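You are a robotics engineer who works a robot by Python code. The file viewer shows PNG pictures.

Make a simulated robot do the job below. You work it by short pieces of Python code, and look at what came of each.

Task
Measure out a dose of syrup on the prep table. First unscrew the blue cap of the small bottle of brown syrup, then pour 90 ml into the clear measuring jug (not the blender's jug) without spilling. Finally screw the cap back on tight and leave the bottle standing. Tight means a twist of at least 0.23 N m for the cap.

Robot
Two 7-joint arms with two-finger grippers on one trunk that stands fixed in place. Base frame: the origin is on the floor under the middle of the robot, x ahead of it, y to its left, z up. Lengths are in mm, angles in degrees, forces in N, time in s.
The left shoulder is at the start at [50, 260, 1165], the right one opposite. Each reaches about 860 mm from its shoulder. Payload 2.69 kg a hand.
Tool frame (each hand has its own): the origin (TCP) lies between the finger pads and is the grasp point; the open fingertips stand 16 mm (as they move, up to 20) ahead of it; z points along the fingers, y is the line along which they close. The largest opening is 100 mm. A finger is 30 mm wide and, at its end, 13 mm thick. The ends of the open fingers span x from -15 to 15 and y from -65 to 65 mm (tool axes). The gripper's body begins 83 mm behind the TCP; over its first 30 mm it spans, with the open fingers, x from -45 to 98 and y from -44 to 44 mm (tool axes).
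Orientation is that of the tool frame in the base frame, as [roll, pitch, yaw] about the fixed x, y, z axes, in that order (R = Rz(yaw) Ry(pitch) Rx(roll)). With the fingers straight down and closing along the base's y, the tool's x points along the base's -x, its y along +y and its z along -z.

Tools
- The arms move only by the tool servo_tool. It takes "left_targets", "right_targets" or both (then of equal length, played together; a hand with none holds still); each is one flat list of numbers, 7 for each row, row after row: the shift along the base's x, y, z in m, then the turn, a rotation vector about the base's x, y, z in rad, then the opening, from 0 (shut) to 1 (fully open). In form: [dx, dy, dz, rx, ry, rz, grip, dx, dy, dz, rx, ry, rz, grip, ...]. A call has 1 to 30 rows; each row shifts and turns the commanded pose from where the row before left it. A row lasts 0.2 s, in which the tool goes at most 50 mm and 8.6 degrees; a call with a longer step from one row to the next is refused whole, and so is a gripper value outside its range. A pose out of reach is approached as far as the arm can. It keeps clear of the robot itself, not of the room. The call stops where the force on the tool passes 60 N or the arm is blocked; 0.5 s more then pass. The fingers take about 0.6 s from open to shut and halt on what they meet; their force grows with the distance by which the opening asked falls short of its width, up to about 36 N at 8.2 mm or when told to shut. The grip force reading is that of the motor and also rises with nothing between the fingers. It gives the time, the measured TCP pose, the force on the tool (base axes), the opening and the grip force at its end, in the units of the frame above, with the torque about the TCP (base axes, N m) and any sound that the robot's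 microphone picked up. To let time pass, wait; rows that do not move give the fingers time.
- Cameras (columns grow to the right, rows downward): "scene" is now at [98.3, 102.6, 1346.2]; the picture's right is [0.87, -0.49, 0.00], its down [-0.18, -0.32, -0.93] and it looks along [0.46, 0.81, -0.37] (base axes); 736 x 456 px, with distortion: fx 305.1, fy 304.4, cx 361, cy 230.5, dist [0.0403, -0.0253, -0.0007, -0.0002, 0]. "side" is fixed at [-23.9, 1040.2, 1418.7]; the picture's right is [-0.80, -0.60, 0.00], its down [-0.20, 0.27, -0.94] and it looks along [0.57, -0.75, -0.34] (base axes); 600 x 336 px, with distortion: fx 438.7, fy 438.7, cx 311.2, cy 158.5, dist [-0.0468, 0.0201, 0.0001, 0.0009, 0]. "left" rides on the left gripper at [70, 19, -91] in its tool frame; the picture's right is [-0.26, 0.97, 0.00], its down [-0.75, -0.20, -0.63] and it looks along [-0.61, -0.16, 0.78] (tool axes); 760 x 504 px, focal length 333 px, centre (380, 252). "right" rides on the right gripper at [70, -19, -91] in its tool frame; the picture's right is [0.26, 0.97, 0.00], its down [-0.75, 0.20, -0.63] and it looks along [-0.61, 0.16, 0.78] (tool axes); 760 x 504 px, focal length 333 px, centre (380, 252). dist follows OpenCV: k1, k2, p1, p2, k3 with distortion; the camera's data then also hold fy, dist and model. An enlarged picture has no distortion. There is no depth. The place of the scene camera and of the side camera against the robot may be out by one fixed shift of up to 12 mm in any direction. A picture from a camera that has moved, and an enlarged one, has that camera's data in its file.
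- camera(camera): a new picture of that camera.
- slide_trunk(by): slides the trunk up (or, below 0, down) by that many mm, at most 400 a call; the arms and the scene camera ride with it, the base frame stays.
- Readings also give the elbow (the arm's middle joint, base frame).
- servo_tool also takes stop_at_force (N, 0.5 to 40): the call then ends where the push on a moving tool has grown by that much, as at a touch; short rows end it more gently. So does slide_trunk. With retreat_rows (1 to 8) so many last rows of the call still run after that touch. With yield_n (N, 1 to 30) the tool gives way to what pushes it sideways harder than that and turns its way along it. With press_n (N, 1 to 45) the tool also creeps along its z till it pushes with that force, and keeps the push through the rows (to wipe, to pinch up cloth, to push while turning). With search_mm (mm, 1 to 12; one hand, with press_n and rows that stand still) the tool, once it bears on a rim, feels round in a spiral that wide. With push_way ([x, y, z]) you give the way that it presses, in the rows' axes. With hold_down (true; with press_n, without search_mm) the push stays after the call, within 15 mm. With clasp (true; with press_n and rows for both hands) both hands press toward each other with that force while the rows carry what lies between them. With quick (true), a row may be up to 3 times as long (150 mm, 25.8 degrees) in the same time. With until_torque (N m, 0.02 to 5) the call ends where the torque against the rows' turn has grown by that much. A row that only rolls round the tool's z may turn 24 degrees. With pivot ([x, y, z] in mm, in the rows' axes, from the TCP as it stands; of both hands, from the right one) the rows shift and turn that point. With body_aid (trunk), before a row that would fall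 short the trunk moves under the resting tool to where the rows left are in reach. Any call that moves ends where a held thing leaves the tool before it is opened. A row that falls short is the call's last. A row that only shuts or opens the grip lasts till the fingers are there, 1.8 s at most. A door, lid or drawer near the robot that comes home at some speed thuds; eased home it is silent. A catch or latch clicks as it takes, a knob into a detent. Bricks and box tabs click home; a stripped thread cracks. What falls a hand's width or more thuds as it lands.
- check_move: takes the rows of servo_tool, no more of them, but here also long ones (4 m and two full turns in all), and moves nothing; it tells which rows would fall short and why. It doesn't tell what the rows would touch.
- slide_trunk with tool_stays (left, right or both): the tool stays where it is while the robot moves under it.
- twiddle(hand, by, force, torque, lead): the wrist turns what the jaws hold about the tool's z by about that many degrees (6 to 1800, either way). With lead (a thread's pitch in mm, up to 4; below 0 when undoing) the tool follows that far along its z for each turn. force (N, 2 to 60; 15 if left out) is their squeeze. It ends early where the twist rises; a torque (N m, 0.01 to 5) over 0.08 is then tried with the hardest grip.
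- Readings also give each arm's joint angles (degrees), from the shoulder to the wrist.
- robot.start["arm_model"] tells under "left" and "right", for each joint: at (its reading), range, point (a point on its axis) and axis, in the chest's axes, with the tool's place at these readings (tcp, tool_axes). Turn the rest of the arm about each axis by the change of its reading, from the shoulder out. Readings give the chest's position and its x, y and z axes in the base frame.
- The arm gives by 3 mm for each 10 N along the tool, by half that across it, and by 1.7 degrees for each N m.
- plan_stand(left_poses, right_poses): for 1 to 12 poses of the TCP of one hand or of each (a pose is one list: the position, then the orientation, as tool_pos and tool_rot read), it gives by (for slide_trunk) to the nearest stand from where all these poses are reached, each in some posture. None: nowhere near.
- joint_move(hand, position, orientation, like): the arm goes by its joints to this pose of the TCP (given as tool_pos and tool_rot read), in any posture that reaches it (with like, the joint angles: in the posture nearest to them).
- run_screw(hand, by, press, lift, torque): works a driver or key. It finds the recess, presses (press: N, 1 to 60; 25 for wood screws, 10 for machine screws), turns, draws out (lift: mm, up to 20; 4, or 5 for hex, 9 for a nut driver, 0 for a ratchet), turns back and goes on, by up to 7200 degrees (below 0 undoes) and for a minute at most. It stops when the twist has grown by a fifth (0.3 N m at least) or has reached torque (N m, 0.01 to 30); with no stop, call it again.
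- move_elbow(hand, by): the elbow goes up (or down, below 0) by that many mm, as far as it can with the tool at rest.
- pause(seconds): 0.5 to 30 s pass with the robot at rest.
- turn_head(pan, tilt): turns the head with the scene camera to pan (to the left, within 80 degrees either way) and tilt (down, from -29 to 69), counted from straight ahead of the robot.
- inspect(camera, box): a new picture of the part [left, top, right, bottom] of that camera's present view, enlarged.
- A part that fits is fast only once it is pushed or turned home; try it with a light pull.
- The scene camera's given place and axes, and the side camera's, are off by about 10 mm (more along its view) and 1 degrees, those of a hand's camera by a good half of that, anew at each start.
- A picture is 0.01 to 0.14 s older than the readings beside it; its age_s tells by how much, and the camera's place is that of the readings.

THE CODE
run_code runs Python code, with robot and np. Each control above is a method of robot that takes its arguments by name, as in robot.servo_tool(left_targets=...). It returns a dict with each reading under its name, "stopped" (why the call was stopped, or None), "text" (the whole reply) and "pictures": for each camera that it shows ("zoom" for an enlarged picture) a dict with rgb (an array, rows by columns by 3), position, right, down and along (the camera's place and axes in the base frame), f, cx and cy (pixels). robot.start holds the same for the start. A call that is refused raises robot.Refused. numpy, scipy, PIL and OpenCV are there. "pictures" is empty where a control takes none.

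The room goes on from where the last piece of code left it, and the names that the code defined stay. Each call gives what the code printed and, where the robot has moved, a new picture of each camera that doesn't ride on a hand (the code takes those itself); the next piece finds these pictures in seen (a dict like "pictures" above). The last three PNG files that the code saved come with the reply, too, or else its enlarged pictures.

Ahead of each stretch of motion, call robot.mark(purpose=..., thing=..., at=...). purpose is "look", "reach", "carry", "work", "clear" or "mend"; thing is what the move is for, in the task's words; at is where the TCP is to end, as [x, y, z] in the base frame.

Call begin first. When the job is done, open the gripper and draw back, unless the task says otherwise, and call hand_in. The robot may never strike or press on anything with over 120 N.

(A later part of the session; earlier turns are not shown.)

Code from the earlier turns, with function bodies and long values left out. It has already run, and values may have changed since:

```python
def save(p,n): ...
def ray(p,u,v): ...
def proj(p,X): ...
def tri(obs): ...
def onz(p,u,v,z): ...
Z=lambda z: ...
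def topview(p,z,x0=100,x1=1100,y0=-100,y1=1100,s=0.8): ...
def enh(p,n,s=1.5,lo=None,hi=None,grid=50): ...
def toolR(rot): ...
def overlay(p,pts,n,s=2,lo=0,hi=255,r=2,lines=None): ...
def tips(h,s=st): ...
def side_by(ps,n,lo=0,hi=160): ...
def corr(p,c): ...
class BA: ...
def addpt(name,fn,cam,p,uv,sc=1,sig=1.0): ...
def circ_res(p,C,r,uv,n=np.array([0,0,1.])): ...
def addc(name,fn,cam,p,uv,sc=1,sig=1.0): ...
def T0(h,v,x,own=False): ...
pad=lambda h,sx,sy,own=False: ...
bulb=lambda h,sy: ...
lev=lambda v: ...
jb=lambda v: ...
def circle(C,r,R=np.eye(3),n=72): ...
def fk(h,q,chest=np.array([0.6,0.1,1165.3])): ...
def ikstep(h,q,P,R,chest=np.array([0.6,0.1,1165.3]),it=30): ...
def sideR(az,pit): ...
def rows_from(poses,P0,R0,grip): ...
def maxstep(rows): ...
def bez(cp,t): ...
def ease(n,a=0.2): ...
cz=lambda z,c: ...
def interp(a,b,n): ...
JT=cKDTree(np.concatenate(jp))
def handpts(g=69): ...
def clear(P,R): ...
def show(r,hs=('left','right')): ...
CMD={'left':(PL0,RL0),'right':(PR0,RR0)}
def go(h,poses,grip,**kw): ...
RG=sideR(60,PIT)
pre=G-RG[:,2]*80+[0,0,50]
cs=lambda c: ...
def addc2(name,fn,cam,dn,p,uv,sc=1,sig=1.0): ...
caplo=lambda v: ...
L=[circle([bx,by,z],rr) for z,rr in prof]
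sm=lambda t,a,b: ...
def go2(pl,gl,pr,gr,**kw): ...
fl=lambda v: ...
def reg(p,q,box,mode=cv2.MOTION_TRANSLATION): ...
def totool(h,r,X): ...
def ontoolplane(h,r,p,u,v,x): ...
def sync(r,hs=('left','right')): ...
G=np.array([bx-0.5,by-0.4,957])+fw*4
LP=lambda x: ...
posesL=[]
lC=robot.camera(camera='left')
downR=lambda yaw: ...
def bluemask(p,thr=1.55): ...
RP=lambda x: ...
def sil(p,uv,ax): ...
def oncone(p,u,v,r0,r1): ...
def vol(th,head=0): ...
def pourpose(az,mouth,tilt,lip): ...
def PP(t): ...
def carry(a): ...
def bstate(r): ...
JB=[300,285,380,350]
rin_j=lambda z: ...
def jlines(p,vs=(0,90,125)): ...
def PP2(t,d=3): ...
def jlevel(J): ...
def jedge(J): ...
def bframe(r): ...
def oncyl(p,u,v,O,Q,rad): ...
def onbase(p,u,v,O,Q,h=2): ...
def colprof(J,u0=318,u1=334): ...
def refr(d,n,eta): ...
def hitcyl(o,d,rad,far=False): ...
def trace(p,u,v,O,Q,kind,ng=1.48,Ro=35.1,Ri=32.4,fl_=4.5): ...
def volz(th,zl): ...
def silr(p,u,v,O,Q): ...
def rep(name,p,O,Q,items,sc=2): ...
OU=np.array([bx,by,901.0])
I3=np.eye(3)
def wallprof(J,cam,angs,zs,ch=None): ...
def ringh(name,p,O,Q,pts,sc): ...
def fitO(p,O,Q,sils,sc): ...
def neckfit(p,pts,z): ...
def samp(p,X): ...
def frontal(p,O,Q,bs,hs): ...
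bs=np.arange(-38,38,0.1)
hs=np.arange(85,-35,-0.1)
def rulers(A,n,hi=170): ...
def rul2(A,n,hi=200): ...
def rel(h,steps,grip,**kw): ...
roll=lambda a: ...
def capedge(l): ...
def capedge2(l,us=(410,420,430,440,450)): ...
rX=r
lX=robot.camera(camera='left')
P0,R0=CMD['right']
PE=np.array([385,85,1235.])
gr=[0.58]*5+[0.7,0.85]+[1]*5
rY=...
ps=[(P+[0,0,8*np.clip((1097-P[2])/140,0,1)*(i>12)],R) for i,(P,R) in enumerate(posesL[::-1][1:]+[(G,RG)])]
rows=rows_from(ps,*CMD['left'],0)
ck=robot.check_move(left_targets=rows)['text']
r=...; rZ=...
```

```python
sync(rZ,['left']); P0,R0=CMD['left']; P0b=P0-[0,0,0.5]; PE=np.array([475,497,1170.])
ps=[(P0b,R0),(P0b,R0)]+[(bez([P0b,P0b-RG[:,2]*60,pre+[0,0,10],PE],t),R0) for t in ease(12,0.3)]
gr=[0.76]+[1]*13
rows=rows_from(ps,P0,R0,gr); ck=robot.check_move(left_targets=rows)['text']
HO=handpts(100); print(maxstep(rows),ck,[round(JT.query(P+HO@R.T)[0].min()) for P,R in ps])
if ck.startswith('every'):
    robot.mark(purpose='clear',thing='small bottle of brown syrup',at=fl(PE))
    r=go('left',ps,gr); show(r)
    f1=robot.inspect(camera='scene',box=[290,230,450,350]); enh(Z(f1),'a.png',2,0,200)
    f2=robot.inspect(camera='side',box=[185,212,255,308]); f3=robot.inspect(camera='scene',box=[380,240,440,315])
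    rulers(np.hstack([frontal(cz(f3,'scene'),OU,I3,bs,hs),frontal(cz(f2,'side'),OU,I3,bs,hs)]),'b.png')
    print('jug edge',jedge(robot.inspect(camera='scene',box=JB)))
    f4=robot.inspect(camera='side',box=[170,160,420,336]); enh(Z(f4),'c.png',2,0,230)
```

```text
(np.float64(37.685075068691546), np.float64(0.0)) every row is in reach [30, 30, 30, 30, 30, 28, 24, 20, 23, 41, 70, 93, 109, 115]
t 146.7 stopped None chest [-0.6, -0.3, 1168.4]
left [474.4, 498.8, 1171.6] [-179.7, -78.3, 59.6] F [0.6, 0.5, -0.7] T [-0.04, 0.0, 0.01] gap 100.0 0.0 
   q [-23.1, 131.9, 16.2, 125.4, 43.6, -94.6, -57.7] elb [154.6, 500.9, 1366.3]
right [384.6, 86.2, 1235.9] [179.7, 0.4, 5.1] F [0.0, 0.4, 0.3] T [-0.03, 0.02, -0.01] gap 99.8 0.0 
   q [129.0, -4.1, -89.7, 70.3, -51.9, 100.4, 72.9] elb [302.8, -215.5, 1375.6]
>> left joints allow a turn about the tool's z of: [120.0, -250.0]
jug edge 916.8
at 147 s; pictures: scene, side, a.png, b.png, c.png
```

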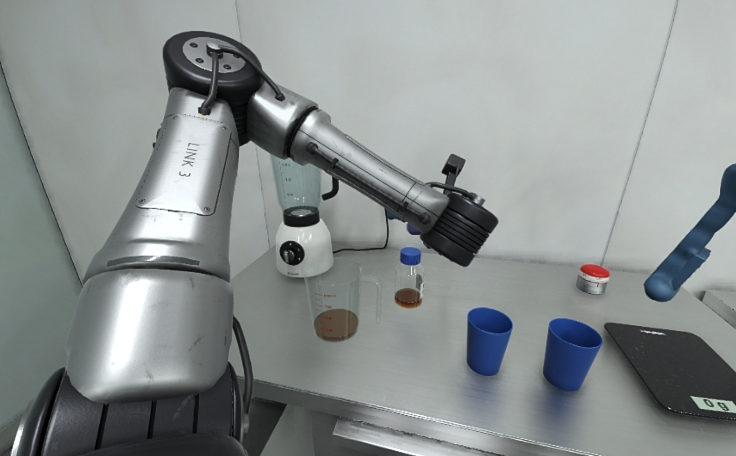

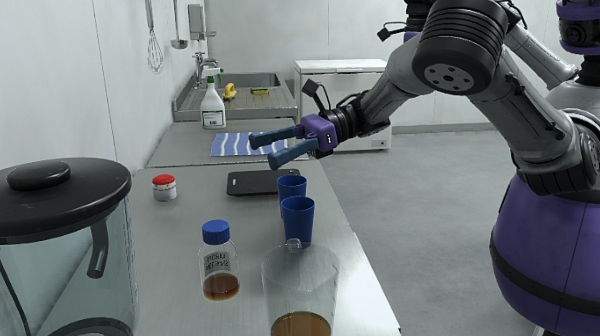

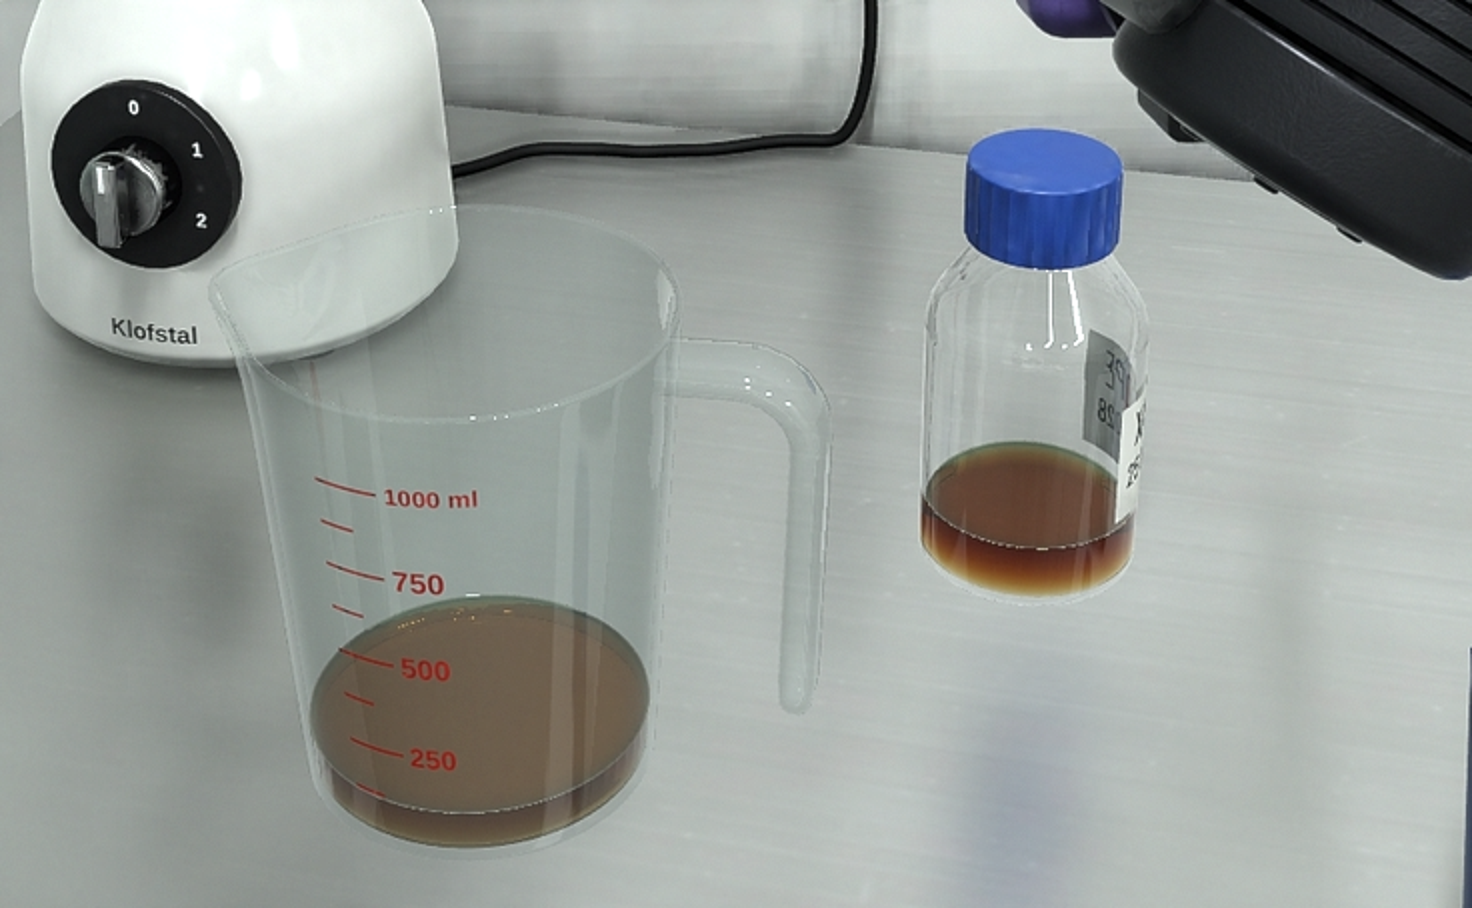

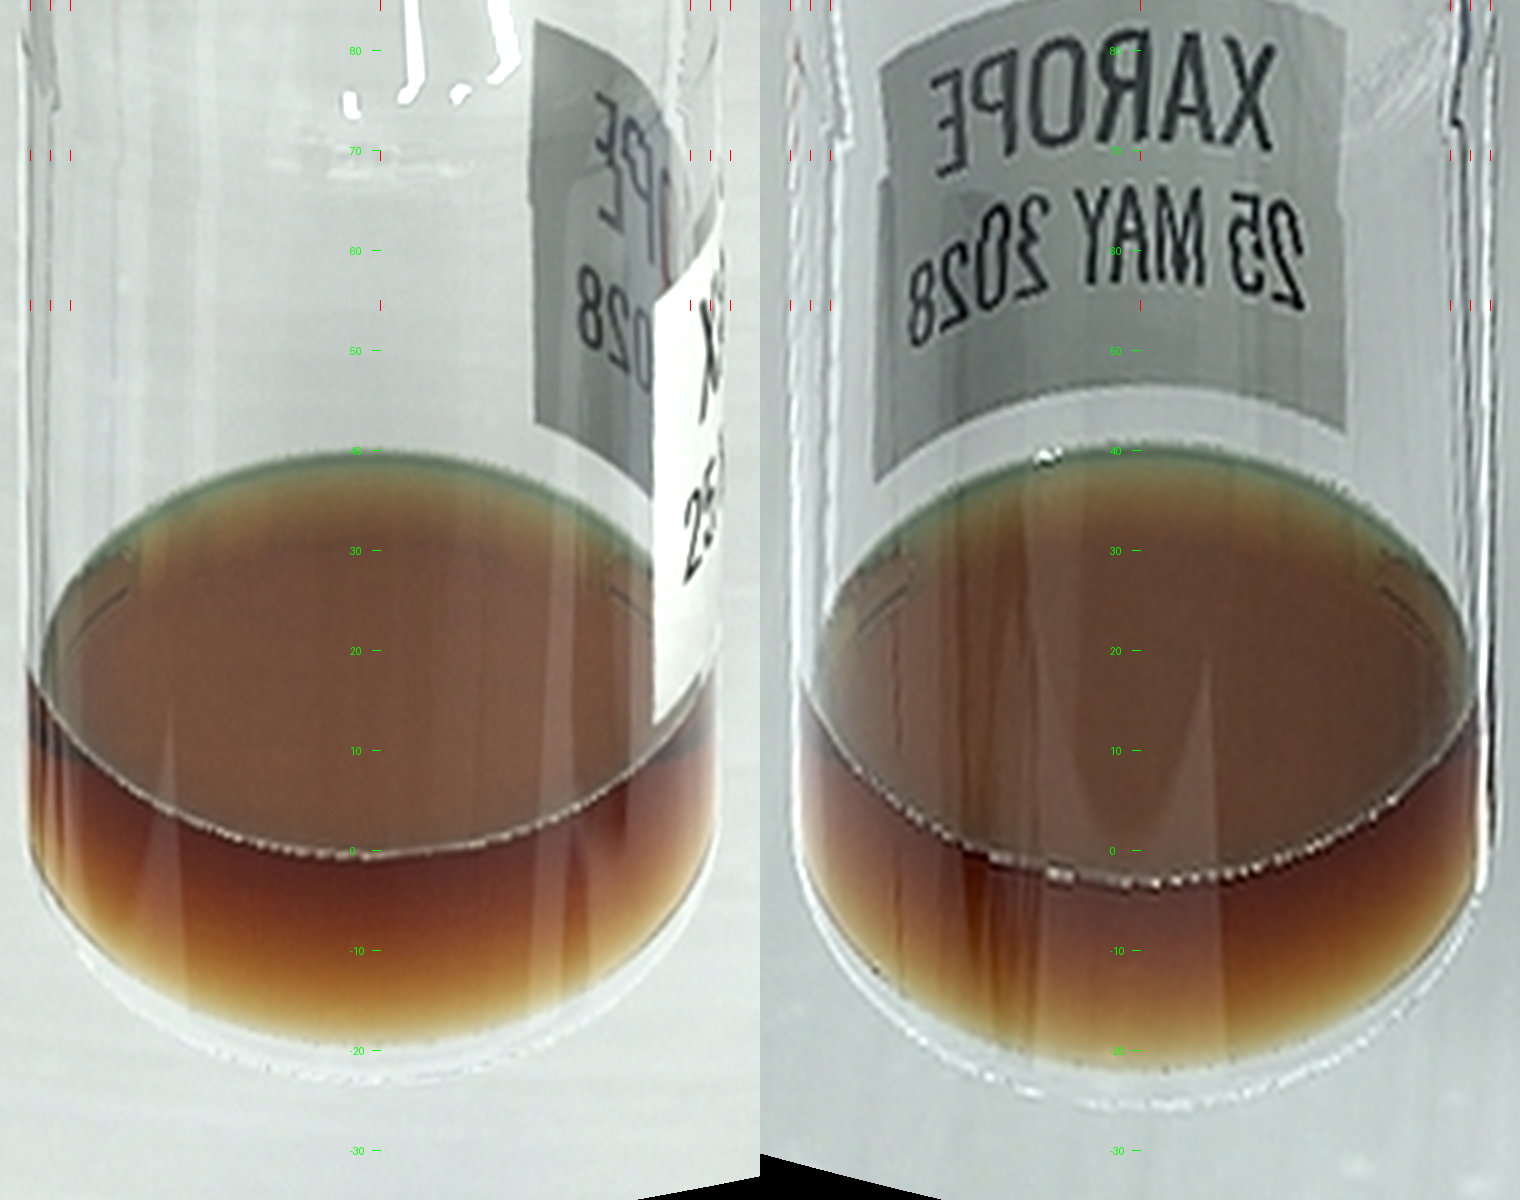

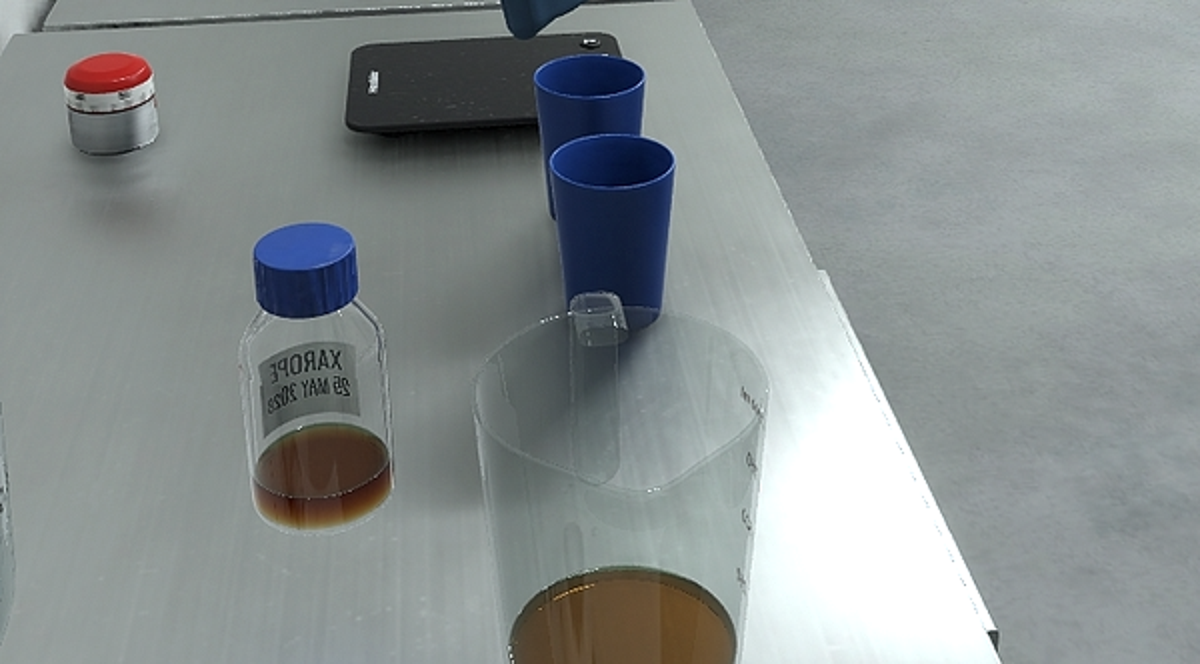

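Request:
hand_in()

```text
Handed in.
```

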